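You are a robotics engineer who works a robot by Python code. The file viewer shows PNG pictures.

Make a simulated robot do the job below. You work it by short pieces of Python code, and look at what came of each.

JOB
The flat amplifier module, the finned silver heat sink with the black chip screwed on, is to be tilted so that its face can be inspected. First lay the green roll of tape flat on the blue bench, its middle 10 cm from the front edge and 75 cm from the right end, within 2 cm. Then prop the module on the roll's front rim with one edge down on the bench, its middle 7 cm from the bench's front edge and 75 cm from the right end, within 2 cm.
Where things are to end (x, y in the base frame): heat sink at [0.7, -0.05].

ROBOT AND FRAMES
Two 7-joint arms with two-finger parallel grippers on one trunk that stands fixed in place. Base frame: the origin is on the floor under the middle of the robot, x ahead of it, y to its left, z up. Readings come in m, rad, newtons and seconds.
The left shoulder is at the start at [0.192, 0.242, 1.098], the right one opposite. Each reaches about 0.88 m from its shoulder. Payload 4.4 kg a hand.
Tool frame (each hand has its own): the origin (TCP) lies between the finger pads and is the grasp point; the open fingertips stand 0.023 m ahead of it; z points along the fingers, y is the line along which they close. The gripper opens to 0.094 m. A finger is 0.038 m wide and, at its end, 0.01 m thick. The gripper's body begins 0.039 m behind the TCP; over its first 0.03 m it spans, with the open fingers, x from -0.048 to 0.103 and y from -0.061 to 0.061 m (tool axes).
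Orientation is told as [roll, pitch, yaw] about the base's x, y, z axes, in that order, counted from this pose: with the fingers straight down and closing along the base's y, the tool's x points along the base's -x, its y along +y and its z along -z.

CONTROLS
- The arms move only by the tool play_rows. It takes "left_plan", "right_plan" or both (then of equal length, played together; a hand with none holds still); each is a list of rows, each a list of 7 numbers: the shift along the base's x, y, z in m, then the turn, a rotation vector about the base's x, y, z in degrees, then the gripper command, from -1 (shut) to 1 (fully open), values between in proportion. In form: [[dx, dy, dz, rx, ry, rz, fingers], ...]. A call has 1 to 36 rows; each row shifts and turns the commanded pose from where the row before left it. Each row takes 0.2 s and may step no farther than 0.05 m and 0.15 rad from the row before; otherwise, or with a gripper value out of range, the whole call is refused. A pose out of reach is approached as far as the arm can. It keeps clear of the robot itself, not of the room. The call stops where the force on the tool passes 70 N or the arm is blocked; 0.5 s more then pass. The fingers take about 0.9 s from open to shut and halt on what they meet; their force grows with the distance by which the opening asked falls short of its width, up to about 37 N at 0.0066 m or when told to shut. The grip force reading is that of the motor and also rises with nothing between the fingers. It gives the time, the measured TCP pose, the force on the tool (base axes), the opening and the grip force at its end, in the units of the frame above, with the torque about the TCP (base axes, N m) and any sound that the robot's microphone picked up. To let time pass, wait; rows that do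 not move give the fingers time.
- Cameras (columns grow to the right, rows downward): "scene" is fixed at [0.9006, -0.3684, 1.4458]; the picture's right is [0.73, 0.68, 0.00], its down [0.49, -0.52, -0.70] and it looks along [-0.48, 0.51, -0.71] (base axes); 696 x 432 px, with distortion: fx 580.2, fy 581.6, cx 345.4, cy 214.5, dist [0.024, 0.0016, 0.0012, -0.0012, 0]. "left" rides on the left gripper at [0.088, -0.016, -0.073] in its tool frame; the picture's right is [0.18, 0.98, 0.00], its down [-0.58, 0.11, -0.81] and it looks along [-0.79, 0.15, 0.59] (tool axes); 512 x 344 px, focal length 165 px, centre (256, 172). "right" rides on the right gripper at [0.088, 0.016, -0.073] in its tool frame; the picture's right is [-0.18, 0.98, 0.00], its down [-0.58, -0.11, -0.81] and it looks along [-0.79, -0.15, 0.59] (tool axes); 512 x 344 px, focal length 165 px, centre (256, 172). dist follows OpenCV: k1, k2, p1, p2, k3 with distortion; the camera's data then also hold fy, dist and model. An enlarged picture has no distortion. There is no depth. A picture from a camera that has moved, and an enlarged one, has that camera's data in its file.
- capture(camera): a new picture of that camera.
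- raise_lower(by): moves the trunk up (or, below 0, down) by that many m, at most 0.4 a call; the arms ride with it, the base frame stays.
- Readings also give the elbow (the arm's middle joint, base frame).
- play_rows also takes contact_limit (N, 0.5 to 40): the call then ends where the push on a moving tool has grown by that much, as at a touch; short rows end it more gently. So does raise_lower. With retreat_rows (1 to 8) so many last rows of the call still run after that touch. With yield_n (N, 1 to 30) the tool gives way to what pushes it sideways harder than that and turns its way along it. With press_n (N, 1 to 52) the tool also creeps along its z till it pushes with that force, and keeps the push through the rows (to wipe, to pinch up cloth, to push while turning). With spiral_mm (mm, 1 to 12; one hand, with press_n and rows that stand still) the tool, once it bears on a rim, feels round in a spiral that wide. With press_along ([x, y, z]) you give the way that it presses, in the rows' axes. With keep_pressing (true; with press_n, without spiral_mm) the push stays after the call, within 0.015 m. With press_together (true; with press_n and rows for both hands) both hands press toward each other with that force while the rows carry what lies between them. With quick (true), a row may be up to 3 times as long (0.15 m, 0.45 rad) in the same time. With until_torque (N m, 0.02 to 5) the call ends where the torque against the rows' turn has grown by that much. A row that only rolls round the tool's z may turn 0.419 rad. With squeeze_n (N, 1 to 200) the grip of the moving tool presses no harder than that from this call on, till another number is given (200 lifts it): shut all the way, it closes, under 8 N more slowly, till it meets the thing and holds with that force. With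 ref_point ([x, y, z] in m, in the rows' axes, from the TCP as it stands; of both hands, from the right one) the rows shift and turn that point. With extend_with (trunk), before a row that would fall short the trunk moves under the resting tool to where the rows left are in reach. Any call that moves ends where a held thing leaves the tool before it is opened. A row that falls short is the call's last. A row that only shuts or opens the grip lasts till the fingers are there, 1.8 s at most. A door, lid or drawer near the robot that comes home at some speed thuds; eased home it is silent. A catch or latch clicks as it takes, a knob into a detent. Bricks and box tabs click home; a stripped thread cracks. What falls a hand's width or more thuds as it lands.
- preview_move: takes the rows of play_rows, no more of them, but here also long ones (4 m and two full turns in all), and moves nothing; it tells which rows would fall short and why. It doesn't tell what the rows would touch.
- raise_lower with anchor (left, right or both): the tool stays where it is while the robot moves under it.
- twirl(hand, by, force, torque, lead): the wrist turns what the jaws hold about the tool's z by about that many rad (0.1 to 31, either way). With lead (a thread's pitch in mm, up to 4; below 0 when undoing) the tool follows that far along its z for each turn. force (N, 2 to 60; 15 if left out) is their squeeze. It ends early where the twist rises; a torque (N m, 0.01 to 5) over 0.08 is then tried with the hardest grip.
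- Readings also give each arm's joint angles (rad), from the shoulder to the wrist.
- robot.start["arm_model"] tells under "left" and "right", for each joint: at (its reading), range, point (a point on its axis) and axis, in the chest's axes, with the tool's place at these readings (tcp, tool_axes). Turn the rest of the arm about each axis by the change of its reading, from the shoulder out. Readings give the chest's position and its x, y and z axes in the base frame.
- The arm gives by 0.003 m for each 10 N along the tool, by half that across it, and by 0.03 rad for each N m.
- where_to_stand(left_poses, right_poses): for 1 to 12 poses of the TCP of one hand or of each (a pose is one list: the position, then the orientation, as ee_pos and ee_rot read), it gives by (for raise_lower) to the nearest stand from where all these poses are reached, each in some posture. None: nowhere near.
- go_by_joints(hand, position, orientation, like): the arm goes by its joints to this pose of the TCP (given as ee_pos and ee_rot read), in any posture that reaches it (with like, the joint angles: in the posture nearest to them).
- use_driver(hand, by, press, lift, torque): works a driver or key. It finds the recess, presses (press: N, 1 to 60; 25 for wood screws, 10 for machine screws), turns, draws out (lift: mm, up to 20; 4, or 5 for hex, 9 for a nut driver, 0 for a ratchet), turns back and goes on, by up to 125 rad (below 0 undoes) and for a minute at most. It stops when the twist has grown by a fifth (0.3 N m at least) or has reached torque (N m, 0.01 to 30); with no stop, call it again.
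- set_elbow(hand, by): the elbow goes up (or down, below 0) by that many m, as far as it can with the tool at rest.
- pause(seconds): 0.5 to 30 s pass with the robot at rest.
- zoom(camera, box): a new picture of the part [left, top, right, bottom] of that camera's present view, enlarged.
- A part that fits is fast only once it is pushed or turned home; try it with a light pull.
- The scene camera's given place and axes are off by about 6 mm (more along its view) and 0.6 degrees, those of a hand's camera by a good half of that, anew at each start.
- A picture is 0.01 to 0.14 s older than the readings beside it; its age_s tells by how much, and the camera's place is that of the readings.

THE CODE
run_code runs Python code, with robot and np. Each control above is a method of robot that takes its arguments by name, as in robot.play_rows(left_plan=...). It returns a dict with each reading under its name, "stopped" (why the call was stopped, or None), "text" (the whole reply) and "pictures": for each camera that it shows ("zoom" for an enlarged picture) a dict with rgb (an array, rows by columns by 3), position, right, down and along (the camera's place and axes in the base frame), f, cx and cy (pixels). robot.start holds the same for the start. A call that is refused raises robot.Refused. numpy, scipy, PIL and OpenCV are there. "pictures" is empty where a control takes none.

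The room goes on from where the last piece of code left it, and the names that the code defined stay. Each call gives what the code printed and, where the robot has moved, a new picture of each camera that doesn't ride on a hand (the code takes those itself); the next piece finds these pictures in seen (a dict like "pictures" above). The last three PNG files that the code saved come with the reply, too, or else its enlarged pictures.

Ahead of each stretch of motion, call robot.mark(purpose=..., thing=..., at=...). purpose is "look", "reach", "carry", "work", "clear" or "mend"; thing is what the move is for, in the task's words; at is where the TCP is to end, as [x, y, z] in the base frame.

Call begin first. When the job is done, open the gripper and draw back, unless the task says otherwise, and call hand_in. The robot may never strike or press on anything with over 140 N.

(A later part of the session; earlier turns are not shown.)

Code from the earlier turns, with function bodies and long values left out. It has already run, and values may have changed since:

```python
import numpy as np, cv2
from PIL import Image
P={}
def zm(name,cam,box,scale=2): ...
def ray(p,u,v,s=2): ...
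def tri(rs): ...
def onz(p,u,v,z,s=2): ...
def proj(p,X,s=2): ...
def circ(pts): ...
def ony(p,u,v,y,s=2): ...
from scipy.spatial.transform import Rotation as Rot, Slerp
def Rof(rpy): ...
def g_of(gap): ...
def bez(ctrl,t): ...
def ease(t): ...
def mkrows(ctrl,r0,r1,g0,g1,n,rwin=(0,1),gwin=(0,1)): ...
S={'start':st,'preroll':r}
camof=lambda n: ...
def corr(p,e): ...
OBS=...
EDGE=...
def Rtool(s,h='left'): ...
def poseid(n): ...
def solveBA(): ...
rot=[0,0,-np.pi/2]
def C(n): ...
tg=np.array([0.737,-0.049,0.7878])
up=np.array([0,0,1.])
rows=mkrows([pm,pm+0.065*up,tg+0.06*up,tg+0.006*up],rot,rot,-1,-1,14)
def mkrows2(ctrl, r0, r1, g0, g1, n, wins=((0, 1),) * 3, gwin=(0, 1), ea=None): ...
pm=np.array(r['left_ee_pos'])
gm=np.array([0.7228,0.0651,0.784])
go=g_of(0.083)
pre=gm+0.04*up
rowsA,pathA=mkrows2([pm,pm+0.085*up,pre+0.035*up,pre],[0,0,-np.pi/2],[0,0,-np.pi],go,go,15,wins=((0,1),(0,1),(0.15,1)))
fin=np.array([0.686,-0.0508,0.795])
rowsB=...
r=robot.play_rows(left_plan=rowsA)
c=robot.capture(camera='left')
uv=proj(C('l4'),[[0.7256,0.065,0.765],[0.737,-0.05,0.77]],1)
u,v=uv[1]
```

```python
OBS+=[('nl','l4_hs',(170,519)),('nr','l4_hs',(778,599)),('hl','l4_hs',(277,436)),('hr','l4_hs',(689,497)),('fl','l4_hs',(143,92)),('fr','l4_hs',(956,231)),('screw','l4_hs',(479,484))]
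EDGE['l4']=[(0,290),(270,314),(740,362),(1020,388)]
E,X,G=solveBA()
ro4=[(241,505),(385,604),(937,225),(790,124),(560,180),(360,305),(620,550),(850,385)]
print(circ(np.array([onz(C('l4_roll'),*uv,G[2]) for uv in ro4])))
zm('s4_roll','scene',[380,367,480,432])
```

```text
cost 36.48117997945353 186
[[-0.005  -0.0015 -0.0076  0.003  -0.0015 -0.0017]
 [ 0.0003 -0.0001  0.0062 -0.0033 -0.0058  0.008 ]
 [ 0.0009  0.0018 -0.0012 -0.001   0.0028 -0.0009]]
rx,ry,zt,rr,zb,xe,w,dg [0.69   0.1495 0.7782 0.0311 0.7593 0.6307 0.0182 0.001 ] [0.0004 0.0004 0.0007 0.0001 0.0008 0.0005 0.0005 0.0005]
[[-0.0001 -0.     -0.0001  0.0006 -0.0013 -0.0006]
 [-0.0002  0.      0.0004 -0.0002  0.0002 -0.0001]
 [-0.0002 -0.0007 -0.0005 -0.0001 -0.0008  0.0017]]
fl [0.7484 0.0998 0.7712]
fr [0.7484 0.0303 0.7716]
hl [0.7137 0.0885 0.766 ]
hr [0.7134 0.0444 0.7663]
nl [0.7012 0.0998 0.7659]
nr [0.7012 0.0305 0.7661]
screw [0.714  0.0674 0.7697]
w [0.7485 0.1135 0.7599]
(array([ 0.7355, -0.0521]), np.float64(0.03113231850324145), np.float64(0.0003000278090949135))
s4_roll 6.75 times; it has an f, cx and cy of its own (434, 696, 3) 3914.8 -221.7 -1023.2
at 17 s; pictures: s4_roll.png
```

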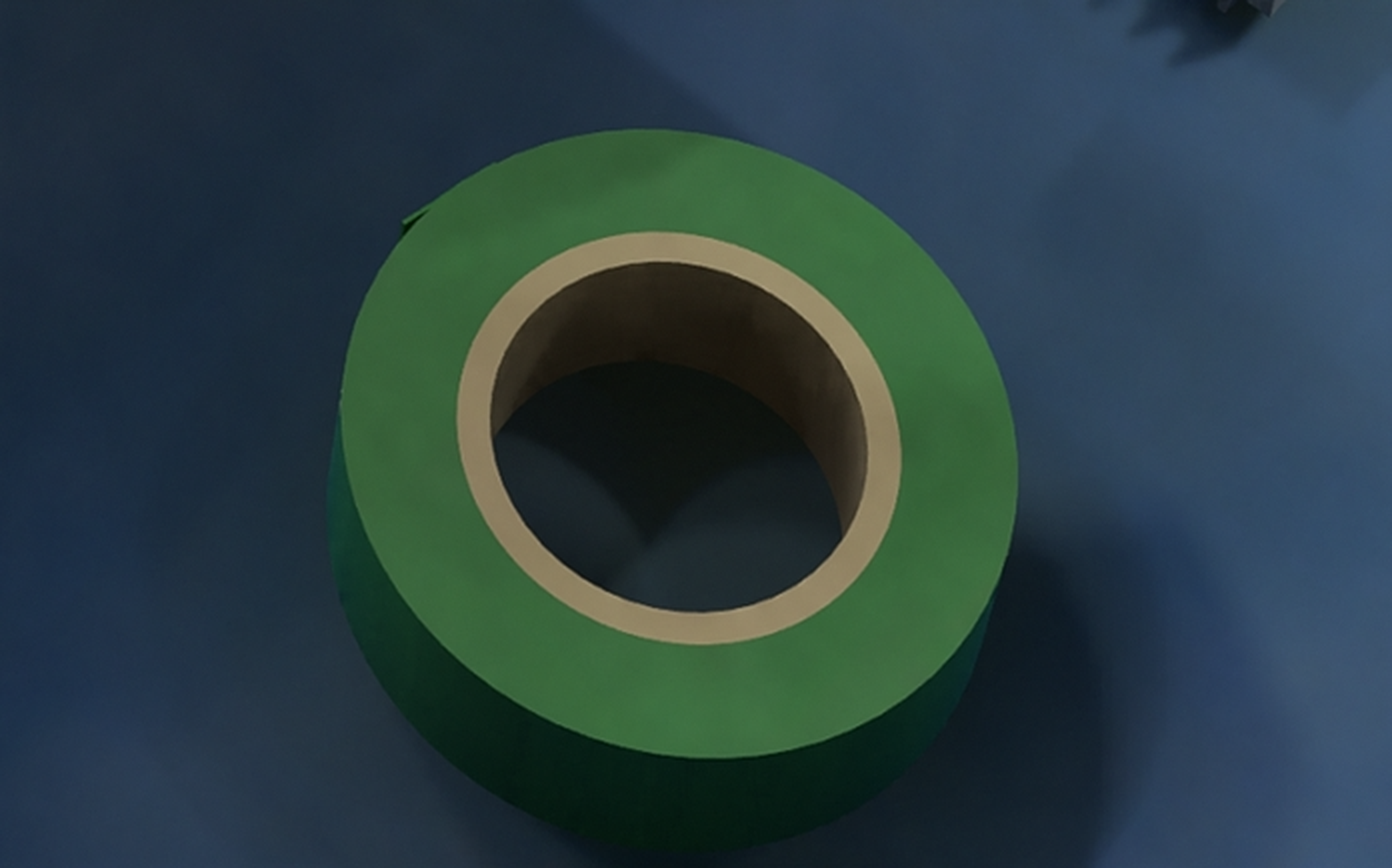

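```python
print(circ(np.array([onz(C('s4_roll'),*uv,G[2]) for uv in [(650,129),(1018,470),(718,758),(342,400),(900,230),(450,635),(925,685)]])))
gm=np.array([0.7222,0.0652,0.7847]); pm=np.array(r['left_ee_pos'])
c0=(pm+pre)/2
rows=mkrows([c0,gm+0.015*up,gm],[0,0,np.pi],[0,0,np.pi+0.005],go,go,6)
r=robot.play_rows(left_plan=rows); print(r['stopped'],r['left_ee_pos'],r['left_ee_rot'],r['left_contact_force'])
if r['stopped'] is None and abs(r['left_contact_force'][2])<3:
    r=robot.play_rows(left_plan=[[0,0,0,0,0,0,-1]],squeeze_n=14); print(r['text'])
S['gripmod']=r
c=robot.capture(camera='left'); P['l5']=c['pictures']['left']
u,v=proj(C('l5'),[0.7256,0.065,0.765],1); box5=[int(u-78),int(v-52),int(u+78),int(v+52)]
zm('l5_hs','left',box5)
zm('r5_hs','right',[350,95,440,155])
zm('s5_hs','scene',[425,305,535,375])
```

```text
(array([ 0.7372, -0.0511]), np.float64(0.030888652968701448), np.float64(0.00036972059013349473))
max step 0.010105893877876583 0.0012037037037036784
None [0.7214, 0.0642, 0.7848] [0.004, 0.0, -3.137] [0.0, 0.1, 1.4]
time: 20.2
left_ee_pos: [0.7218, 0.0646, 0.7848]
left_ee_rot: [0.004, 0.0, -3.137]
left_contact_force: [-0.3, 0.1, -1.0]
left_mean force: [-0.14, 0.04, 0.15]
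left_ft_torque: [0.0, -0.03, 0.0]
left_finger_gap: 0.0685
left_grip_force: 11.0
left_joint angles: [1.595, 0.731, -1.187, 1.492, 1.269, -1.466, -2.042]
left_elbow: [0.5379, 0.3572, 0.9908]
right_ee_pos: [0.4909, -0.2057, 1.0133]
right_ee_rot: [-0.002, -0.002, 0.001]
right_contact_force: [0.3, -0.3, 0.0]
right_mean force: [0.08, 0.0, -0.06]
right_ft_torque: [0.02, 0.03, 0.02]
right_finger_gap: 0.0942
right_grip_force: 0.0
right_joint angles: [1.424, 1.297, -0.557, 2.456, 1.752, -1.85, 1.485]
right_elbow: [0.4314, -0.5329, 1.0746]
left joints allow a turn about the tool's z of: [0.873, -5.411]
trunk travel left (down, up): [-0.116, 0.273]
chest position: [0.1534, 0.0002, 1.1081]
chest axes: [[0.8803, 0.0, -0.4744], [0.0, 1.0, 0.0], [0.4744, 0.0, 0.8803]]
l5_hs 3.28 times; it has an f, cx and cy of its own (344, 512, 3) 542.7 256.0 283.6
r5_hs 5.69 times; it has an f, cx and cy of its own (344, 512, 3) 940.7 -534.8 439.4
s5_hs 6.23 times; it has an f, cx and cy of its own (434, 696, 3) 3615.4 -489.1 -560.6
at 20 s; pictures: scene, l5_hs.png, r5_hs.png, s5_hs.png
```

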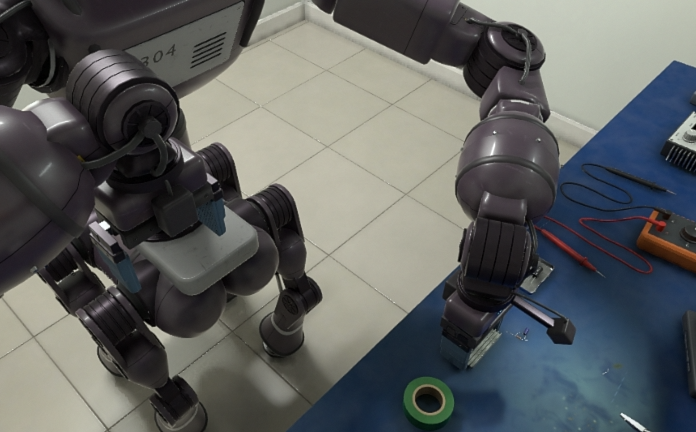

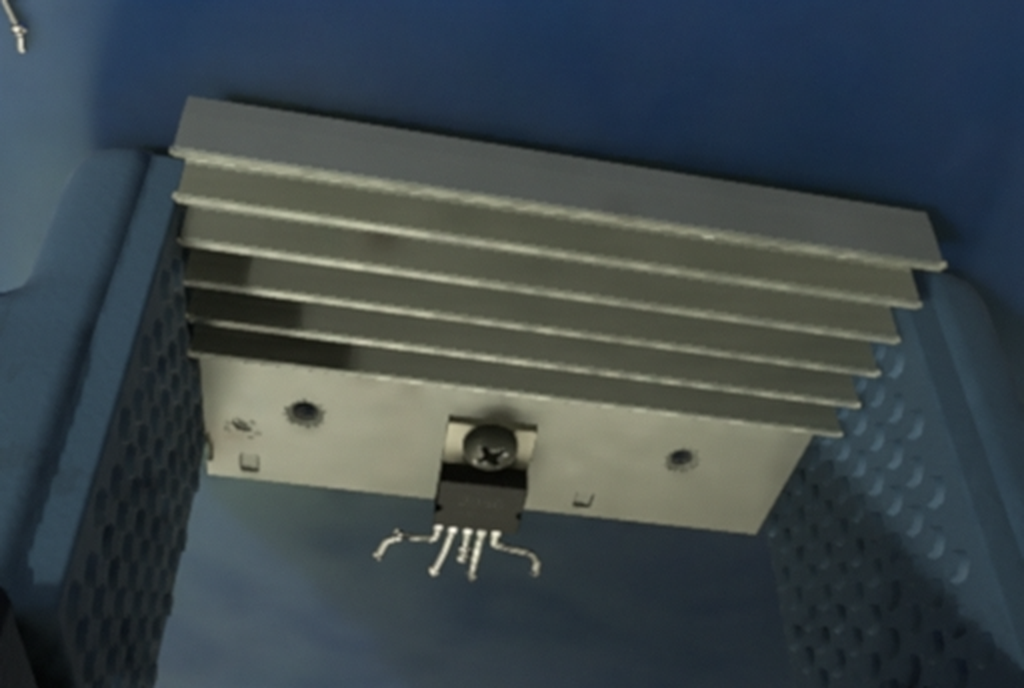

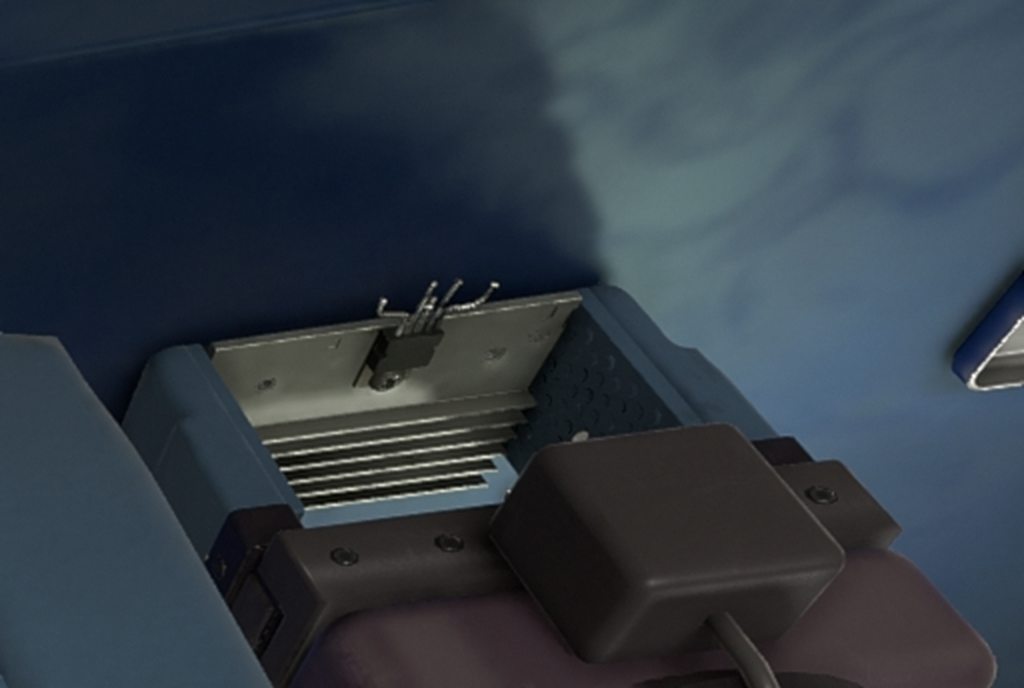

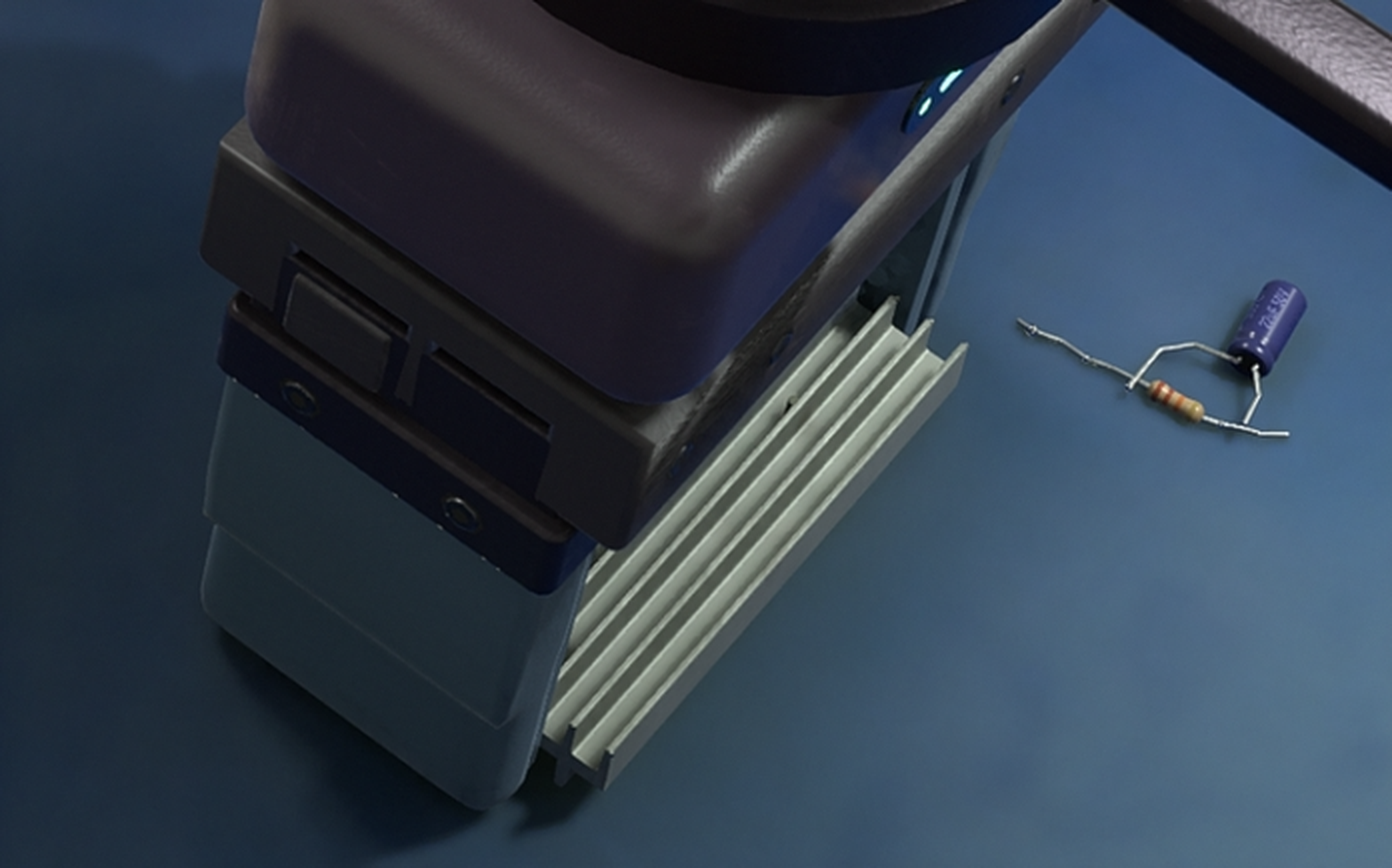

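```python
zb=0.7595; th=np.radians(33.5)
pg=np.array(S['gripmod']['left_ee_pos'])
piv=np.array([0.7058-0.0265,-0.0512,zb])
fin=piv+Rot.from_euler('y',-th).apply([0.0223,0,0.0253]); print(fin)
rowsB,pathB=mkrows2([pg,pg+0.085*up,fin+0.085*up,fin+0.065*up,fin+0.011*up],[0.003,0,-3.137],[0,-th,0],-1,-1,31,wins=((0,1),(0.4,0.97),(0.05,0.89)))
# clearance of module + fingers to the roll
uu,yy,vv=np.meshgrid(np.linspace(-0.0268,0.021,13),np.linspace(-0.046,0.046,19),[-0.0253])
pts=np.c_[uu.ravel(),yy.ravel(),vv.ravel()]
for q in pathB:
    W=q[:3]+Rof(np.radians(q[3:])).apply(pts)
    dr=np.maximum(np.hypot(W[:,0]-0.7368,W[:,1]+0.0512)-0.031,0); dz=np.maximum(W[:,2]-0.7785,0)
    print(q.round(3),'roll %.1f bench %.1f'%(np.hypot(dr,dz).min()*1000,(W[:,2].min()-zb)*1000))
print(robot.preview_move(left_plan=rowsB)['text'])
```

```text
[ 0.6839 -0.0512  0.7929]
max step 0.010369442010455539 0.14695627455148674
[   0.722    0.065    0.786    0.171    0.    -179.737] roll 38.8 bench 1.2
[   0.722    0.064    0.79     0.169    0.    -179.526] roll 38.7 bench 5.3
[   0.722    0.064    0.797    0.166    0.    -177.551] roll 38.4 bench 11.7
[   0.721    0.062    0.805    0.161    0.    -173.497] roll 37.1 bench 20.2
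[   0.72     0.058    0.815    0.154    0.    -167.364] roll 35.4 bench 29.8
[   0.718    0.053    0.824    0.148    0.    -159.46 ] roll 34.1 bench 38.8
[   0.716    0.048    0.832    0.141    0.    -151.34 ] roll 34.5 bench 46.7
[   0.714    0.041    0.838    0.135    0.    -143.219] roll 37.2 bench 53.5
[   0.712    0.034    0.844    0.128    0.    -135.099] roll 41.2 bench 59.4
[   0.709    0.026    0.849    0.122    0.    -126.979] roll 45.5 bench 64.2
[   0.707    0.018    0.853    0.115    0.    -118.858] roll 49.3 bench 68.2
[   0.704    0.01     0.856    0.109    0.    -110.738] roll 52.4 bench 71.2
[   0.702    0.003    0.858    0.102   -0.151 -102.617] roll 54.6 bench 73.4
[  0.699  -0.005   0.86    0.096  -1.077 -94.497] roll 56.2 bench 74.4
[  0.697  -0.012   0.86    0.089  -2.844 -86.377] roll 57.1 bench 74.2
[  0.695  -0.018   0.86    0.083  -5.074 -78.256] roll 57.1 bench 73.2
[  0.693  -0.024   0.86    0.076  -7.304 -70.136] roll 56.3 bench 71.4
[  0.691  -0.03    0.858   0.07   -9.535 -62.015] roll 54.7 bench 69.1
[  0.689  -0.035   0.856   0.063 -11.765 -53.895] roll 52.6 bench 66.1
[  0.688  -0.039   0.853   0.057 -13.995 -45.775] roll 50.0 bench 62.5
[  0.687  -0.042   0.85    0.05  -16.226 -37.654] roll 47.0 bench 58.4
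[  0.686  -0.045   0.846   0.044 -18.456 -29.534] roll 43.6 bench 53.7
[  0.685  -0.047   0.841   0.037 -20.687 -21.413] roll 39.8 bench 48.4
[  0.685  -0.049   0.836   0.03  -22.917 -13.397] roll 35.4 bench 42.6
[  0.684  -0.05    0.83    0.024 -25.148  -6.973] roll 30.4 bench 36.3
[  0.684  -0.051   0.824   0.017 -27.378  -2.628] roll 24.9 bench 29.4
[  0.684  -0.051   0.817   0.011 -29.608  -0.362] roll 19.1 bench 22.4
[  0.684  -0.051   0.812   0.006 -31.697   0.   ] roll 14.3 bench 16.5
[  0.684  -0.051   0.807   0.003 -33.018   0.   ] roll 10.9 bench 12.1
[  0.684  -0.051   0.805   0.001 -33.498   0.   ] roll 8.8 bench 9.4
[  0.684  -0.051   0.804   0.    -33.5     0.   ] roll 8.0 bench 8.5
every row is in reach
at 20 s; pictures: scene
```

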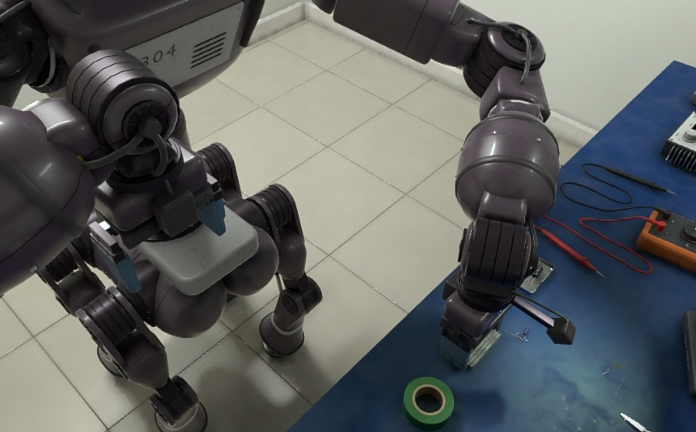

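```python
robot.mark(purpose='carry',thing='amplifier module (heat sink)',at=list(map(float,fin)))
r=robot.play_rows(left_plan=rowsB); print(r['text']); S['overroll']=r
zm('l6_hs','left',box5)
zm('s6','scene',[365,355,485,432])
c=robot.capture(camera='left'); P['l6']=c['pictures']['left']
Image.fromarray(P['l6']['rgb']).resize((1024,688),Image.LANCZOS).save('l6.png')
```

```text
time: 26.7
left_ee_pos: [0.6851, -0.0501, 0.8025]
left_ee_rot: [0.001, -0.581, -0.004]
left_contact_force: [0.0, -0.1, -0.3]
left_ft_torque: [-0.02, 0.02, 0.02]
left_finger_gap: 0.0685
left_grip_force: 11.0
left_joint angles: [1.4, 0.452, -1.021, 1.716, 0.412, -1.618, 1.323]
left_elbow: [0.5065, 0.2803, 0.8949]
right_ee_pos: [0.4909, -0.2057, 1.0133]
right_ee_rot: [-0.002, -0.002, 0.001]
right_contact_force: [0.5, 0.2, -0.1]
right_ft_torque: [0.02, 0.01, 0.0]
right_finger_gap: 0.0942
right_grip_force: 0.0
right_joint angles: [1.422, 1.297, -0.559, 2.454, 1.751, -1.85, 1.485]
right_elbow: [0.4305, -0.5321, 1.0731]
left joints allow a turn about the tool's z of: [5.236, -2.443]
trunk travel left (down, up): [-0.116, 0.273]
chest position: [0.1515, 0.0001, 1.107]
chest axes: [[0.881, 0.0, -0.4731], [0.0, 1.0, 0.0], [0.4731, 0.0, 0.881]]
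l6_hs 3.28 times; it has an f, cx and cy of its own (344, 512, 3) 542.7 256.0 283.6
s6 5.69 times; it has an f, cx and cy of its own (434, 696, 3) 3301.6 -104.3 -795.0
at 27 s; pictures: scene, l6_hs.png, s6.png, l6.png
```

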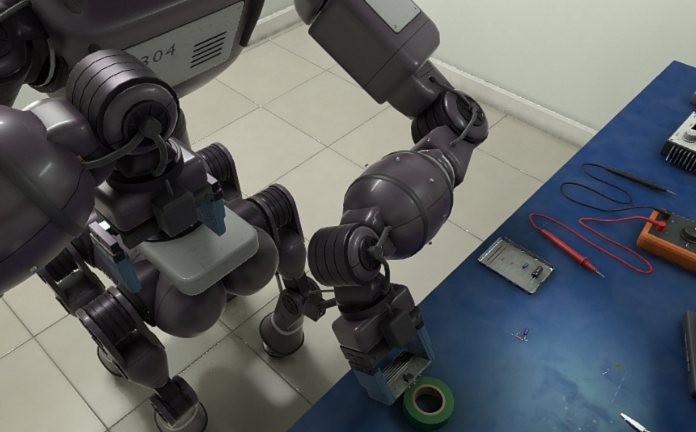

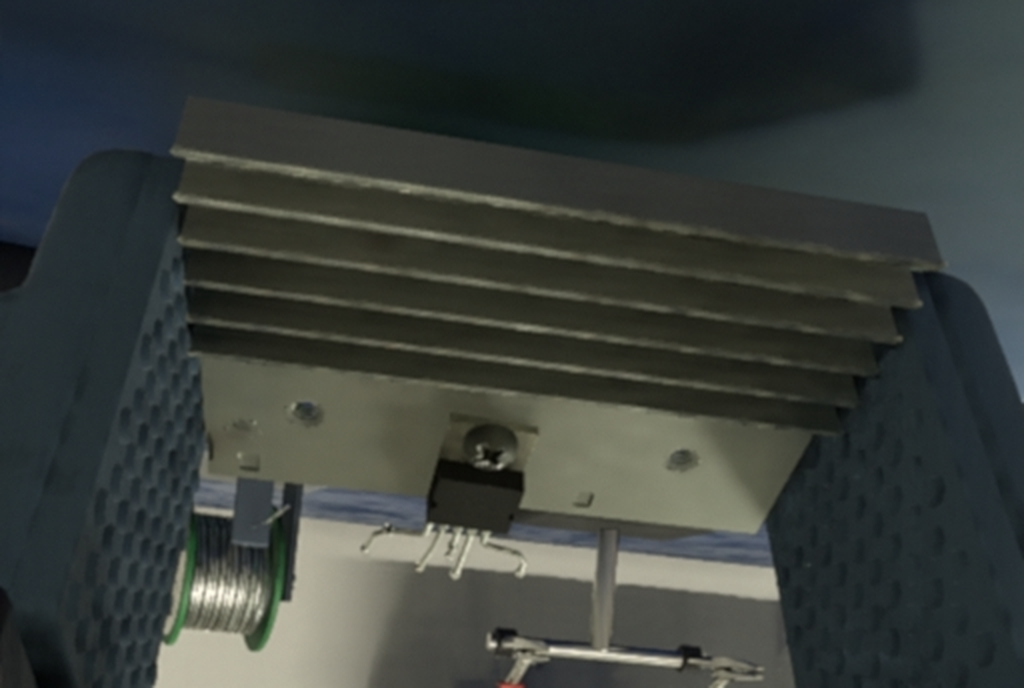

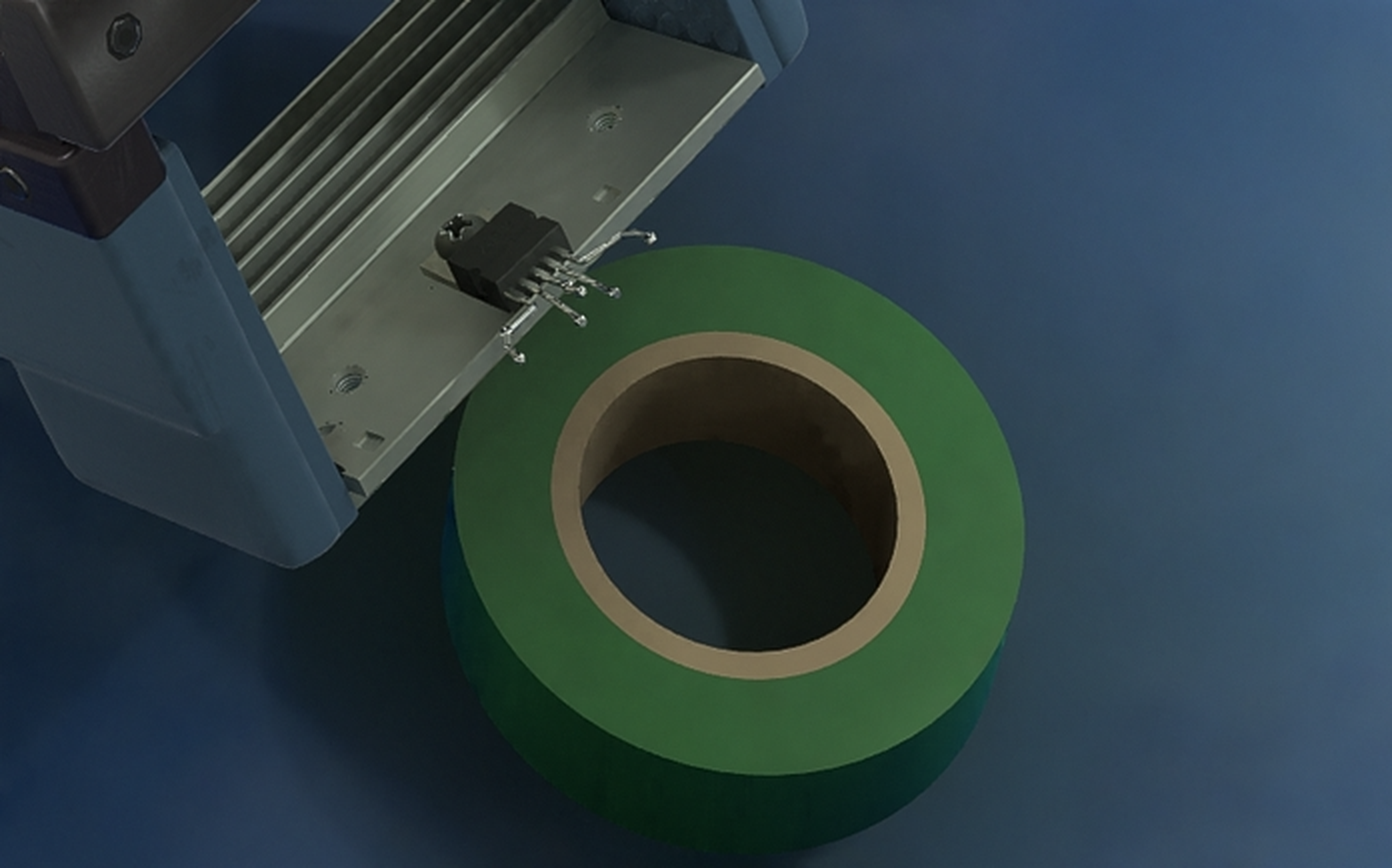

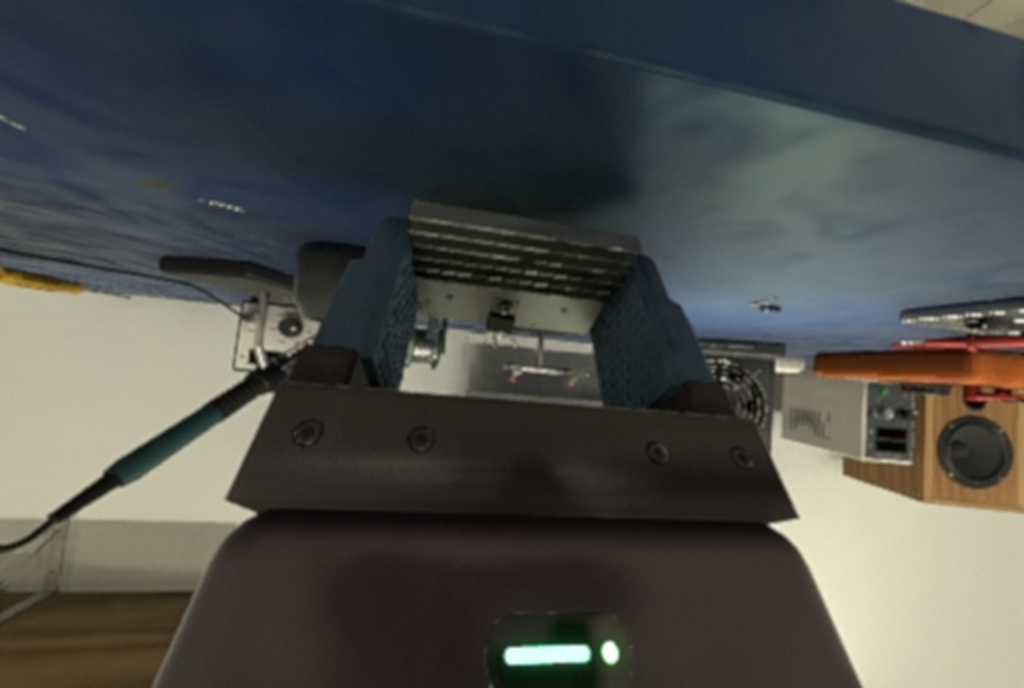

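```python
cb=[228,140,280,180]
ims=[]
a=robot.zoom(camera='left',box=box5); ims.append(a['pictures']['zoom']['rgb'])
q=robot.pause(seconds=1.0); print(q['time'],q['left_ee_pos'],q['left_mean force'] if 'left_mean force' in q else q['left_contact_force'])
a=robot.zoom(camera='left',box=box5); ims.append(a['pictures']['zoom']['rgb'])
al=[P['l5_hs']['rgb'],P['l6_hs']['rgb']]+ims
cr=[cv2.resize(i[195:305,165:305],None,fx=5,fy=5,interpolation=cv2.INTER_CUBIC) for i in al]
Image.fromarray(np.vstack([np.hstack(cr[:2]),np.hstack(cr[2:])])).save('cmp.png')
```

```text
27.7 [0.6852, -0.05, 0.8027] [0.08, -0.17, -0.4]
at 28 s; pictures: scene, cmp.png
```

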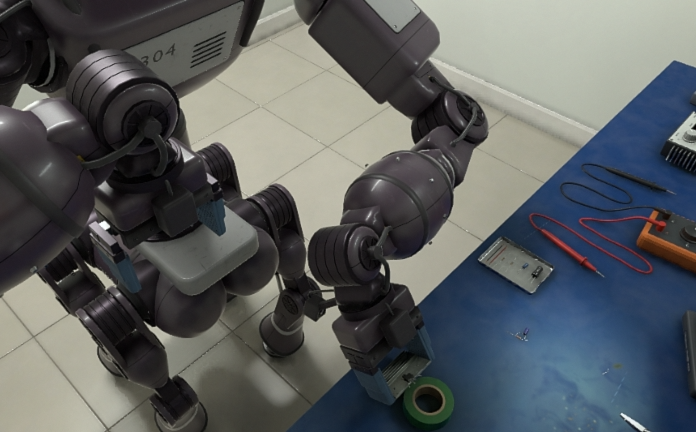

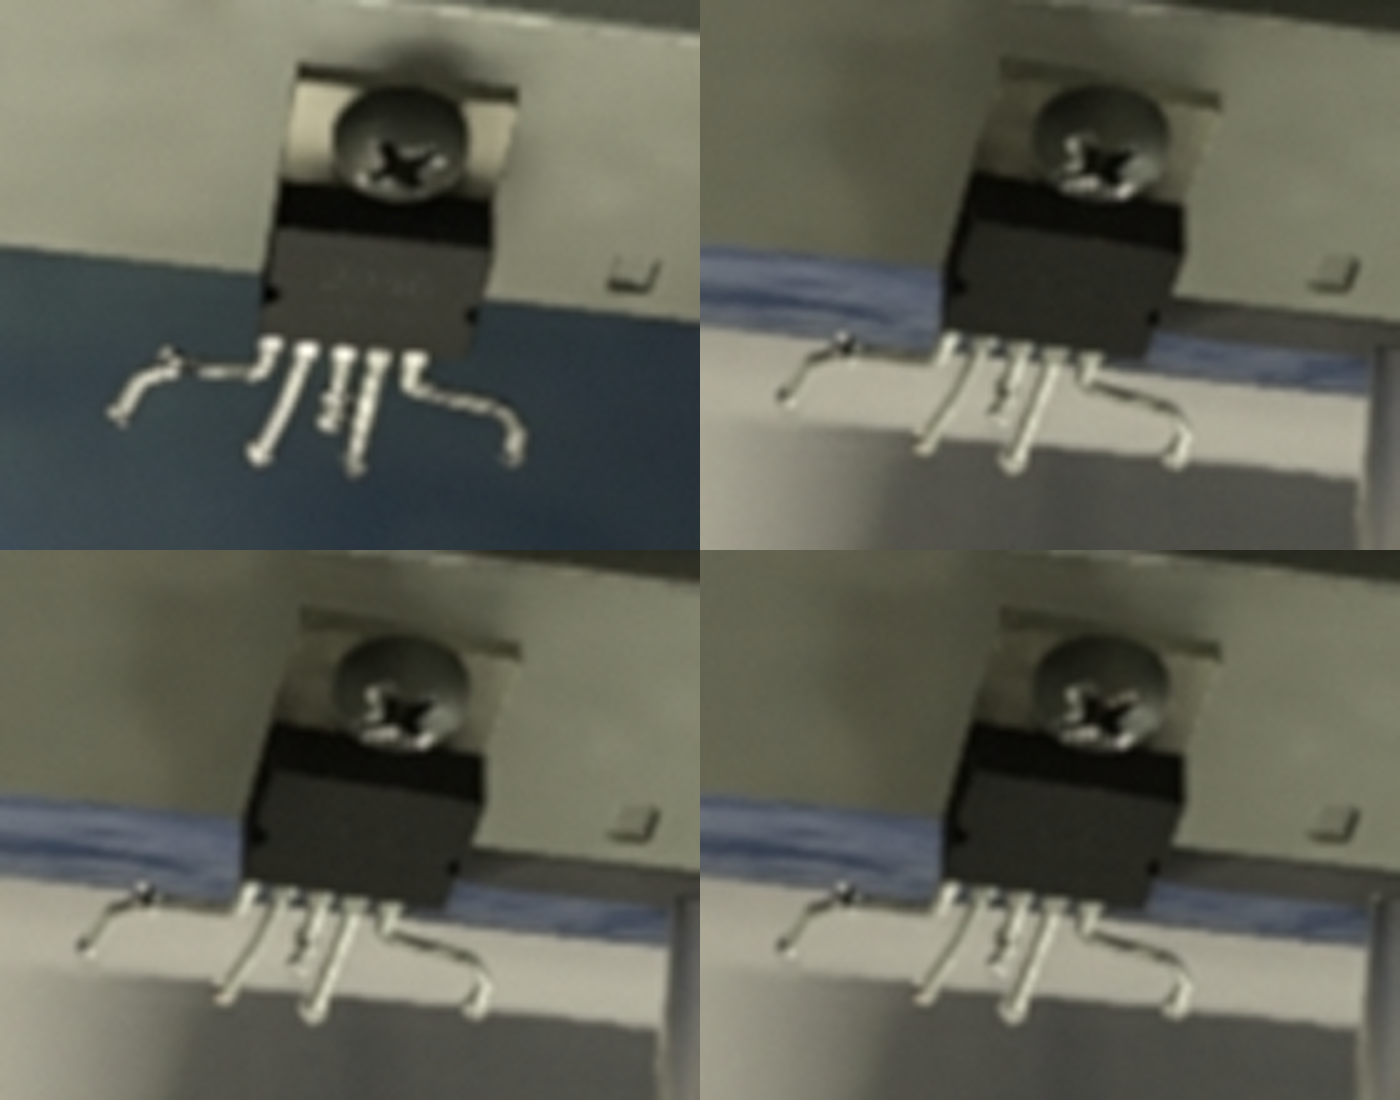

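```python
rows=[[-0.0003,-0.0004,-0.002,0,0,0,-1]]*2+[[0,0,-0.0012,0,0,0,-1]]+[[0,0,-0.0008,0,0,0,-1]]*8
r=robot.play_rows(left_plan=rows,contact_limit=2); print(r['text']); S['setmod']=r
zm('l7_hs','left',box5)
zm('s7','scene',[365,355,485,432])
```

```text
time: 30.7
left_ee_pos: [0.6848, -0.0516, 0.7923]
left_ee_rot: [0.003, -0.581, -0.004]
left_contact_force: [0.2, 0.2, 0.0]
left_ft_torque: [0.06, -0.01, 0.03]
left_finger_gap: 0.0685
left_grip_force: 11.1
left_joint angles: [1.388, 0.447, -1.03, 1.702, 0.398, -1.6, 1.323]
left_elbow: [0.5054, 0.2818, 0.8914]
right_ee_pos: [0.4909, -0.2057, 1.0132]
right_ee_rot: [-0.002, -0.002, 0.001]
right_contact_force: [-0.2, -0.1, -1.5]
right_ft_torque: [-0.01, 0.01, -0.04]
right_finger_gap: 0.0942
right_grip_force: 0.1
right_joint angles: [1.422, 1.297, -0.559, 2.454, 1.751, -1.85, 1.484]
right_elbow: [0.4305, -0.5321, 1.0731]
left joints allow a turn about the tool's z of: [5.236, -2.443]
trunk travel left (down, up): [-0.116, 0.272]
chest position: [0.1515, 0.0001, 1.107]
chest axes: [[0.881, 0.0, -0.4731], [0.0, 1.0, 0.0], [0.4731, 0.0, 0.881]]
stopped in row 11 (left hand): the force on the tool changed by as much as was asked; the commanded pose now lies on the row's line, as far along as the tool got
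l7_hs 3.28 times; it has an f, cx and cy of its own (344, 512, 3) 542.7 256.0 283.6
s7 5.69 times; it has an f, cx and cy of its own (434, 696, 3) 3301.6 -104.3 -795.0
at 31 s; pictures: scene, l7_hs.png, s7.png
```

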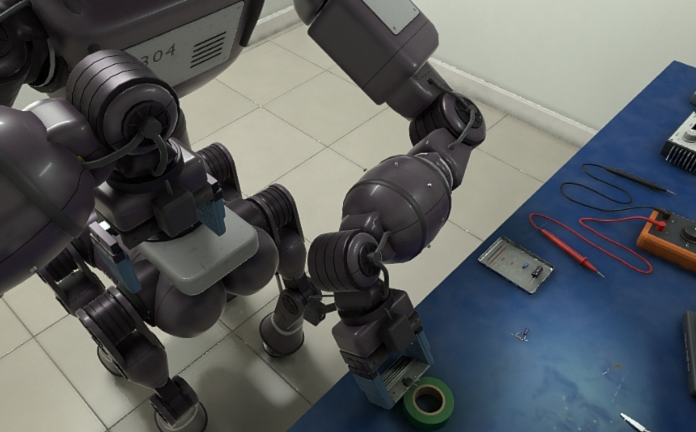

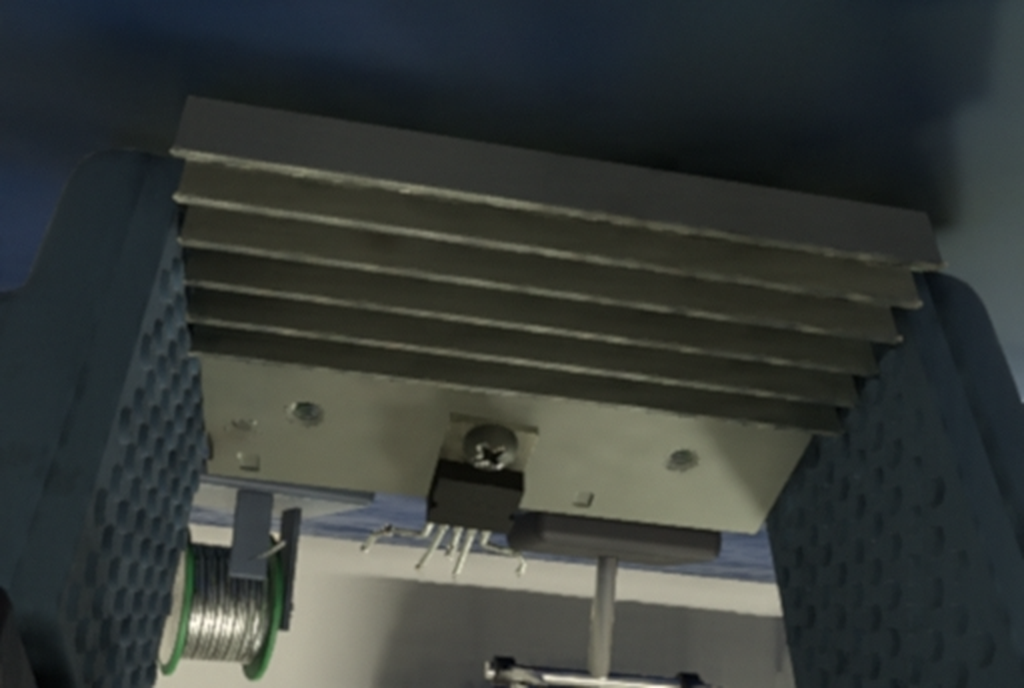

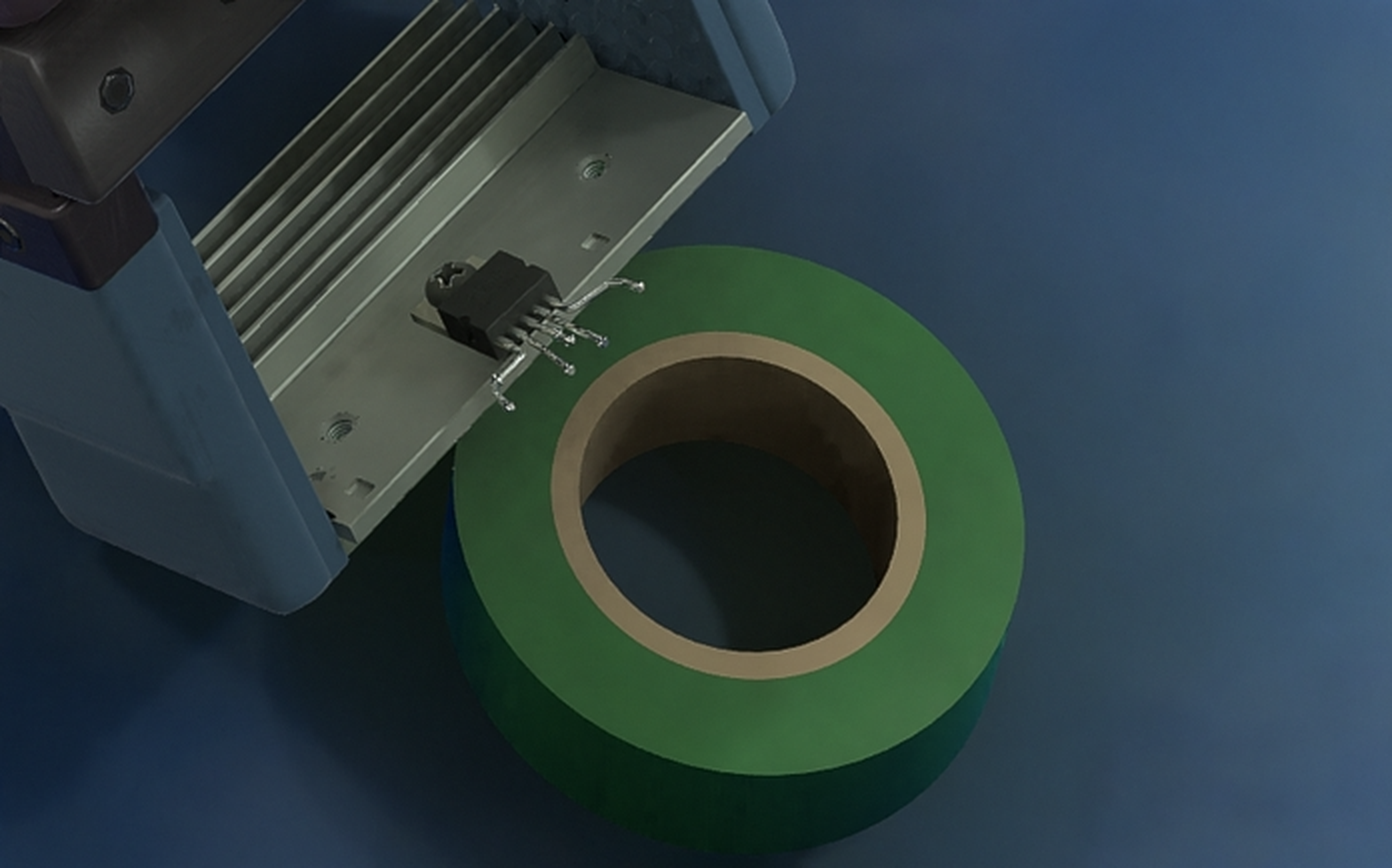

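```python
r=robot.play_rows(left_plan=[[0,0,0,0,0.75,0,-1]]*3,ref_point=[-0.0047,0,-0.0334],contact_limit=2.5); print(r['text']); S['setmod2']=r
zm('l8_hs','left',box5)
zm('s8','scene',[365,355,485,432])
```

```text
time: 31.8
left_ee_pos: [0.6849, -0.05, 0.7933]
left_ee_rot: [-0.001, -0.546, -0.003]
left_contact_force: [0.1, -0.6, 0.2]
left_ft_torque: [0.02, 0.0, -0.05]
left_finger_gap: 0.0685
left_grip_force: 11.3
left_joint angles: [1.388, 0.443, -1.014, 1.689, 0.435, -1.606, 1.307]
left_elbow: [0.5055, 0.2799, 0.891]
right_ee_pos: [0.4909, -0.2057, 1.0133]
right_ee_rot: [-0.002, -0.002, 0.001]
right_contact_force: [-0.7, 0.6, -0.1]
right_ft_torque: [0.01, -0.01, 0.03]
right_finger_gap: 0.0942
right_grip_force: 0.0
right_joint angles: [1.422, 1.297, -0.559, 2.454, 1.751, -1.85, 1.484]
right_elbow: [0.4305, -0.5321, 1.0731]
left joints allow a turn about the tool's z of: [5.236, -2.443]
trunk travel left (down, up): [-0.116, 0.272]
chest position: [0.1514, 0.0001, 1.107]
chest axes: [[0.8811, 0.0, -0.4729], [0.0, 1.0, 0.0], [0.4729, 0.0, 0.8811]]
l8_hs 3.28 times; it has an f, cx and cy of its own (344, 512, 3) 542.7 256.0 283.6
s8 5.69 times; it has an f, cx and cy of its own (434, 696, 3) 3301.6 -104.3 -795.0
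at 32 s; pictures: scene, l8_hs.png, s8.png
```

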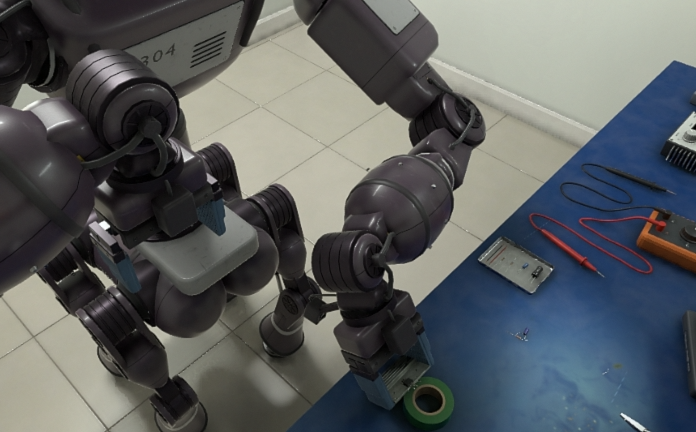

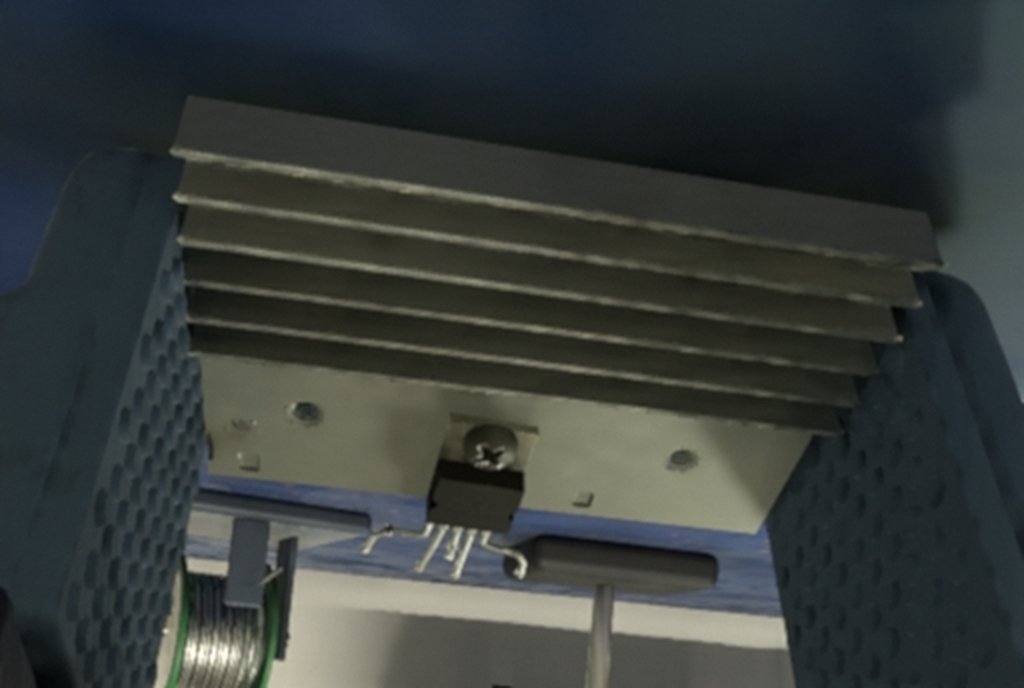

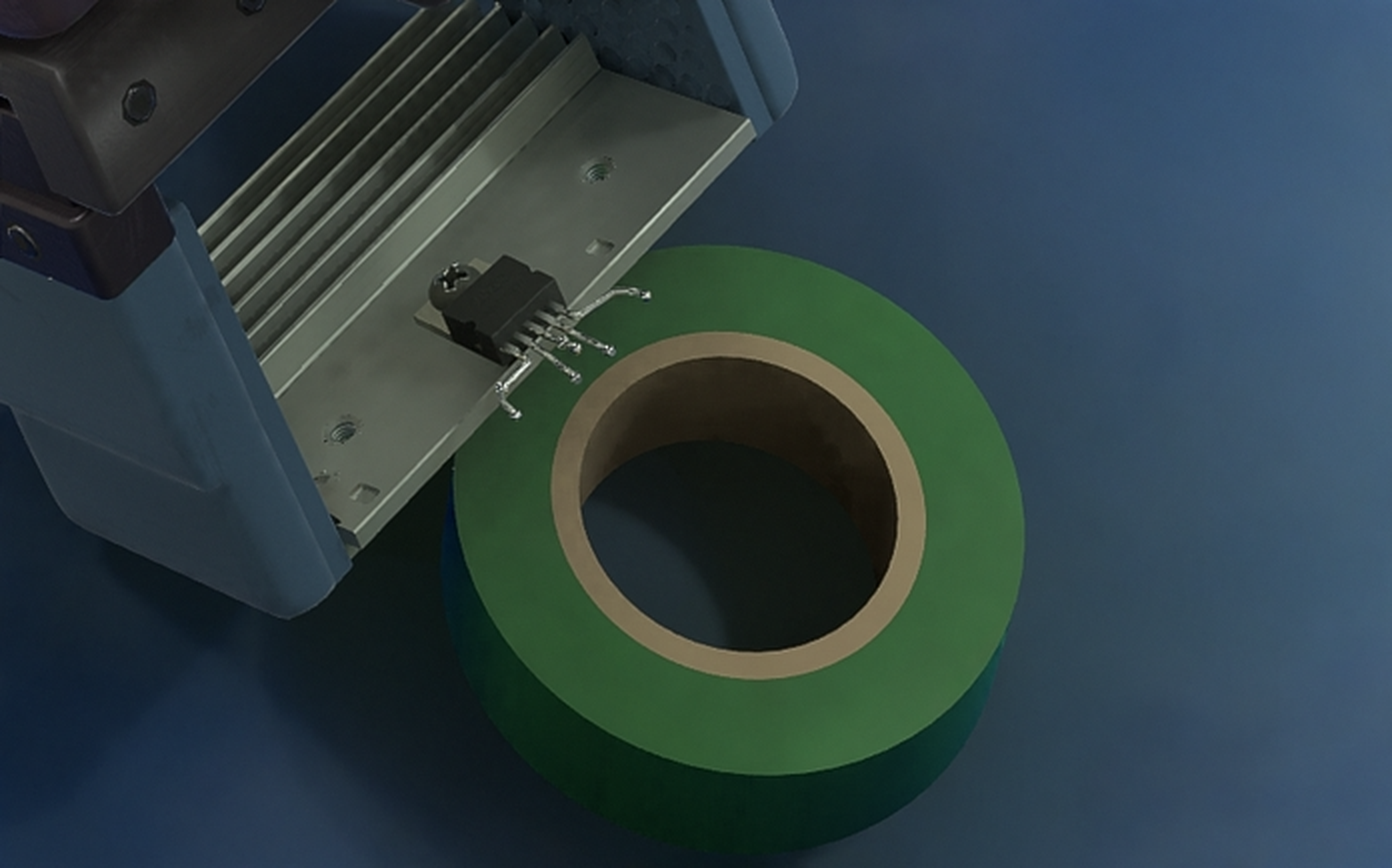

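```python
pm=np.array(r['left_ee_pos']); back=np.array([-np.sin(0.546),0,np.cos(0.546)])
away=pm+0.12*back+np.array([0,0.03,0.01])
robot.mark(purpose='clear',thing='amplifier module (heat sink)',at=list(map(float,away)))
r=robot.play_rows(left_plan=[[0,0,0,0,0,0,g_of(0.088)]]); print(r['stopped'],r['left_ee_pos'],r['left_finger_gap'],r['text'].splitlines()[-1])
zm('l9_hs','left',box5)
zm('s9','scene',[365,355,485,432])
```

```text
None [0.685, -0.05, 0.7934] 0.088 chest axes: [[0.881, 0.0, -0.4731], [0.0, 1.0, 0.0], [0.4731, 0.0, 0.881]]
l9_hs 3.28 times; it has an f, cx and cy of its own (344, 512, 3) 542.7 256.0 283.6
s9 5.69 times; it has an f, cx and cy of its own (434, 696, 3) 3301.6 -104.3 -795.0
at 33 s; pictures: scene, l9_hs.png, s9.png
```

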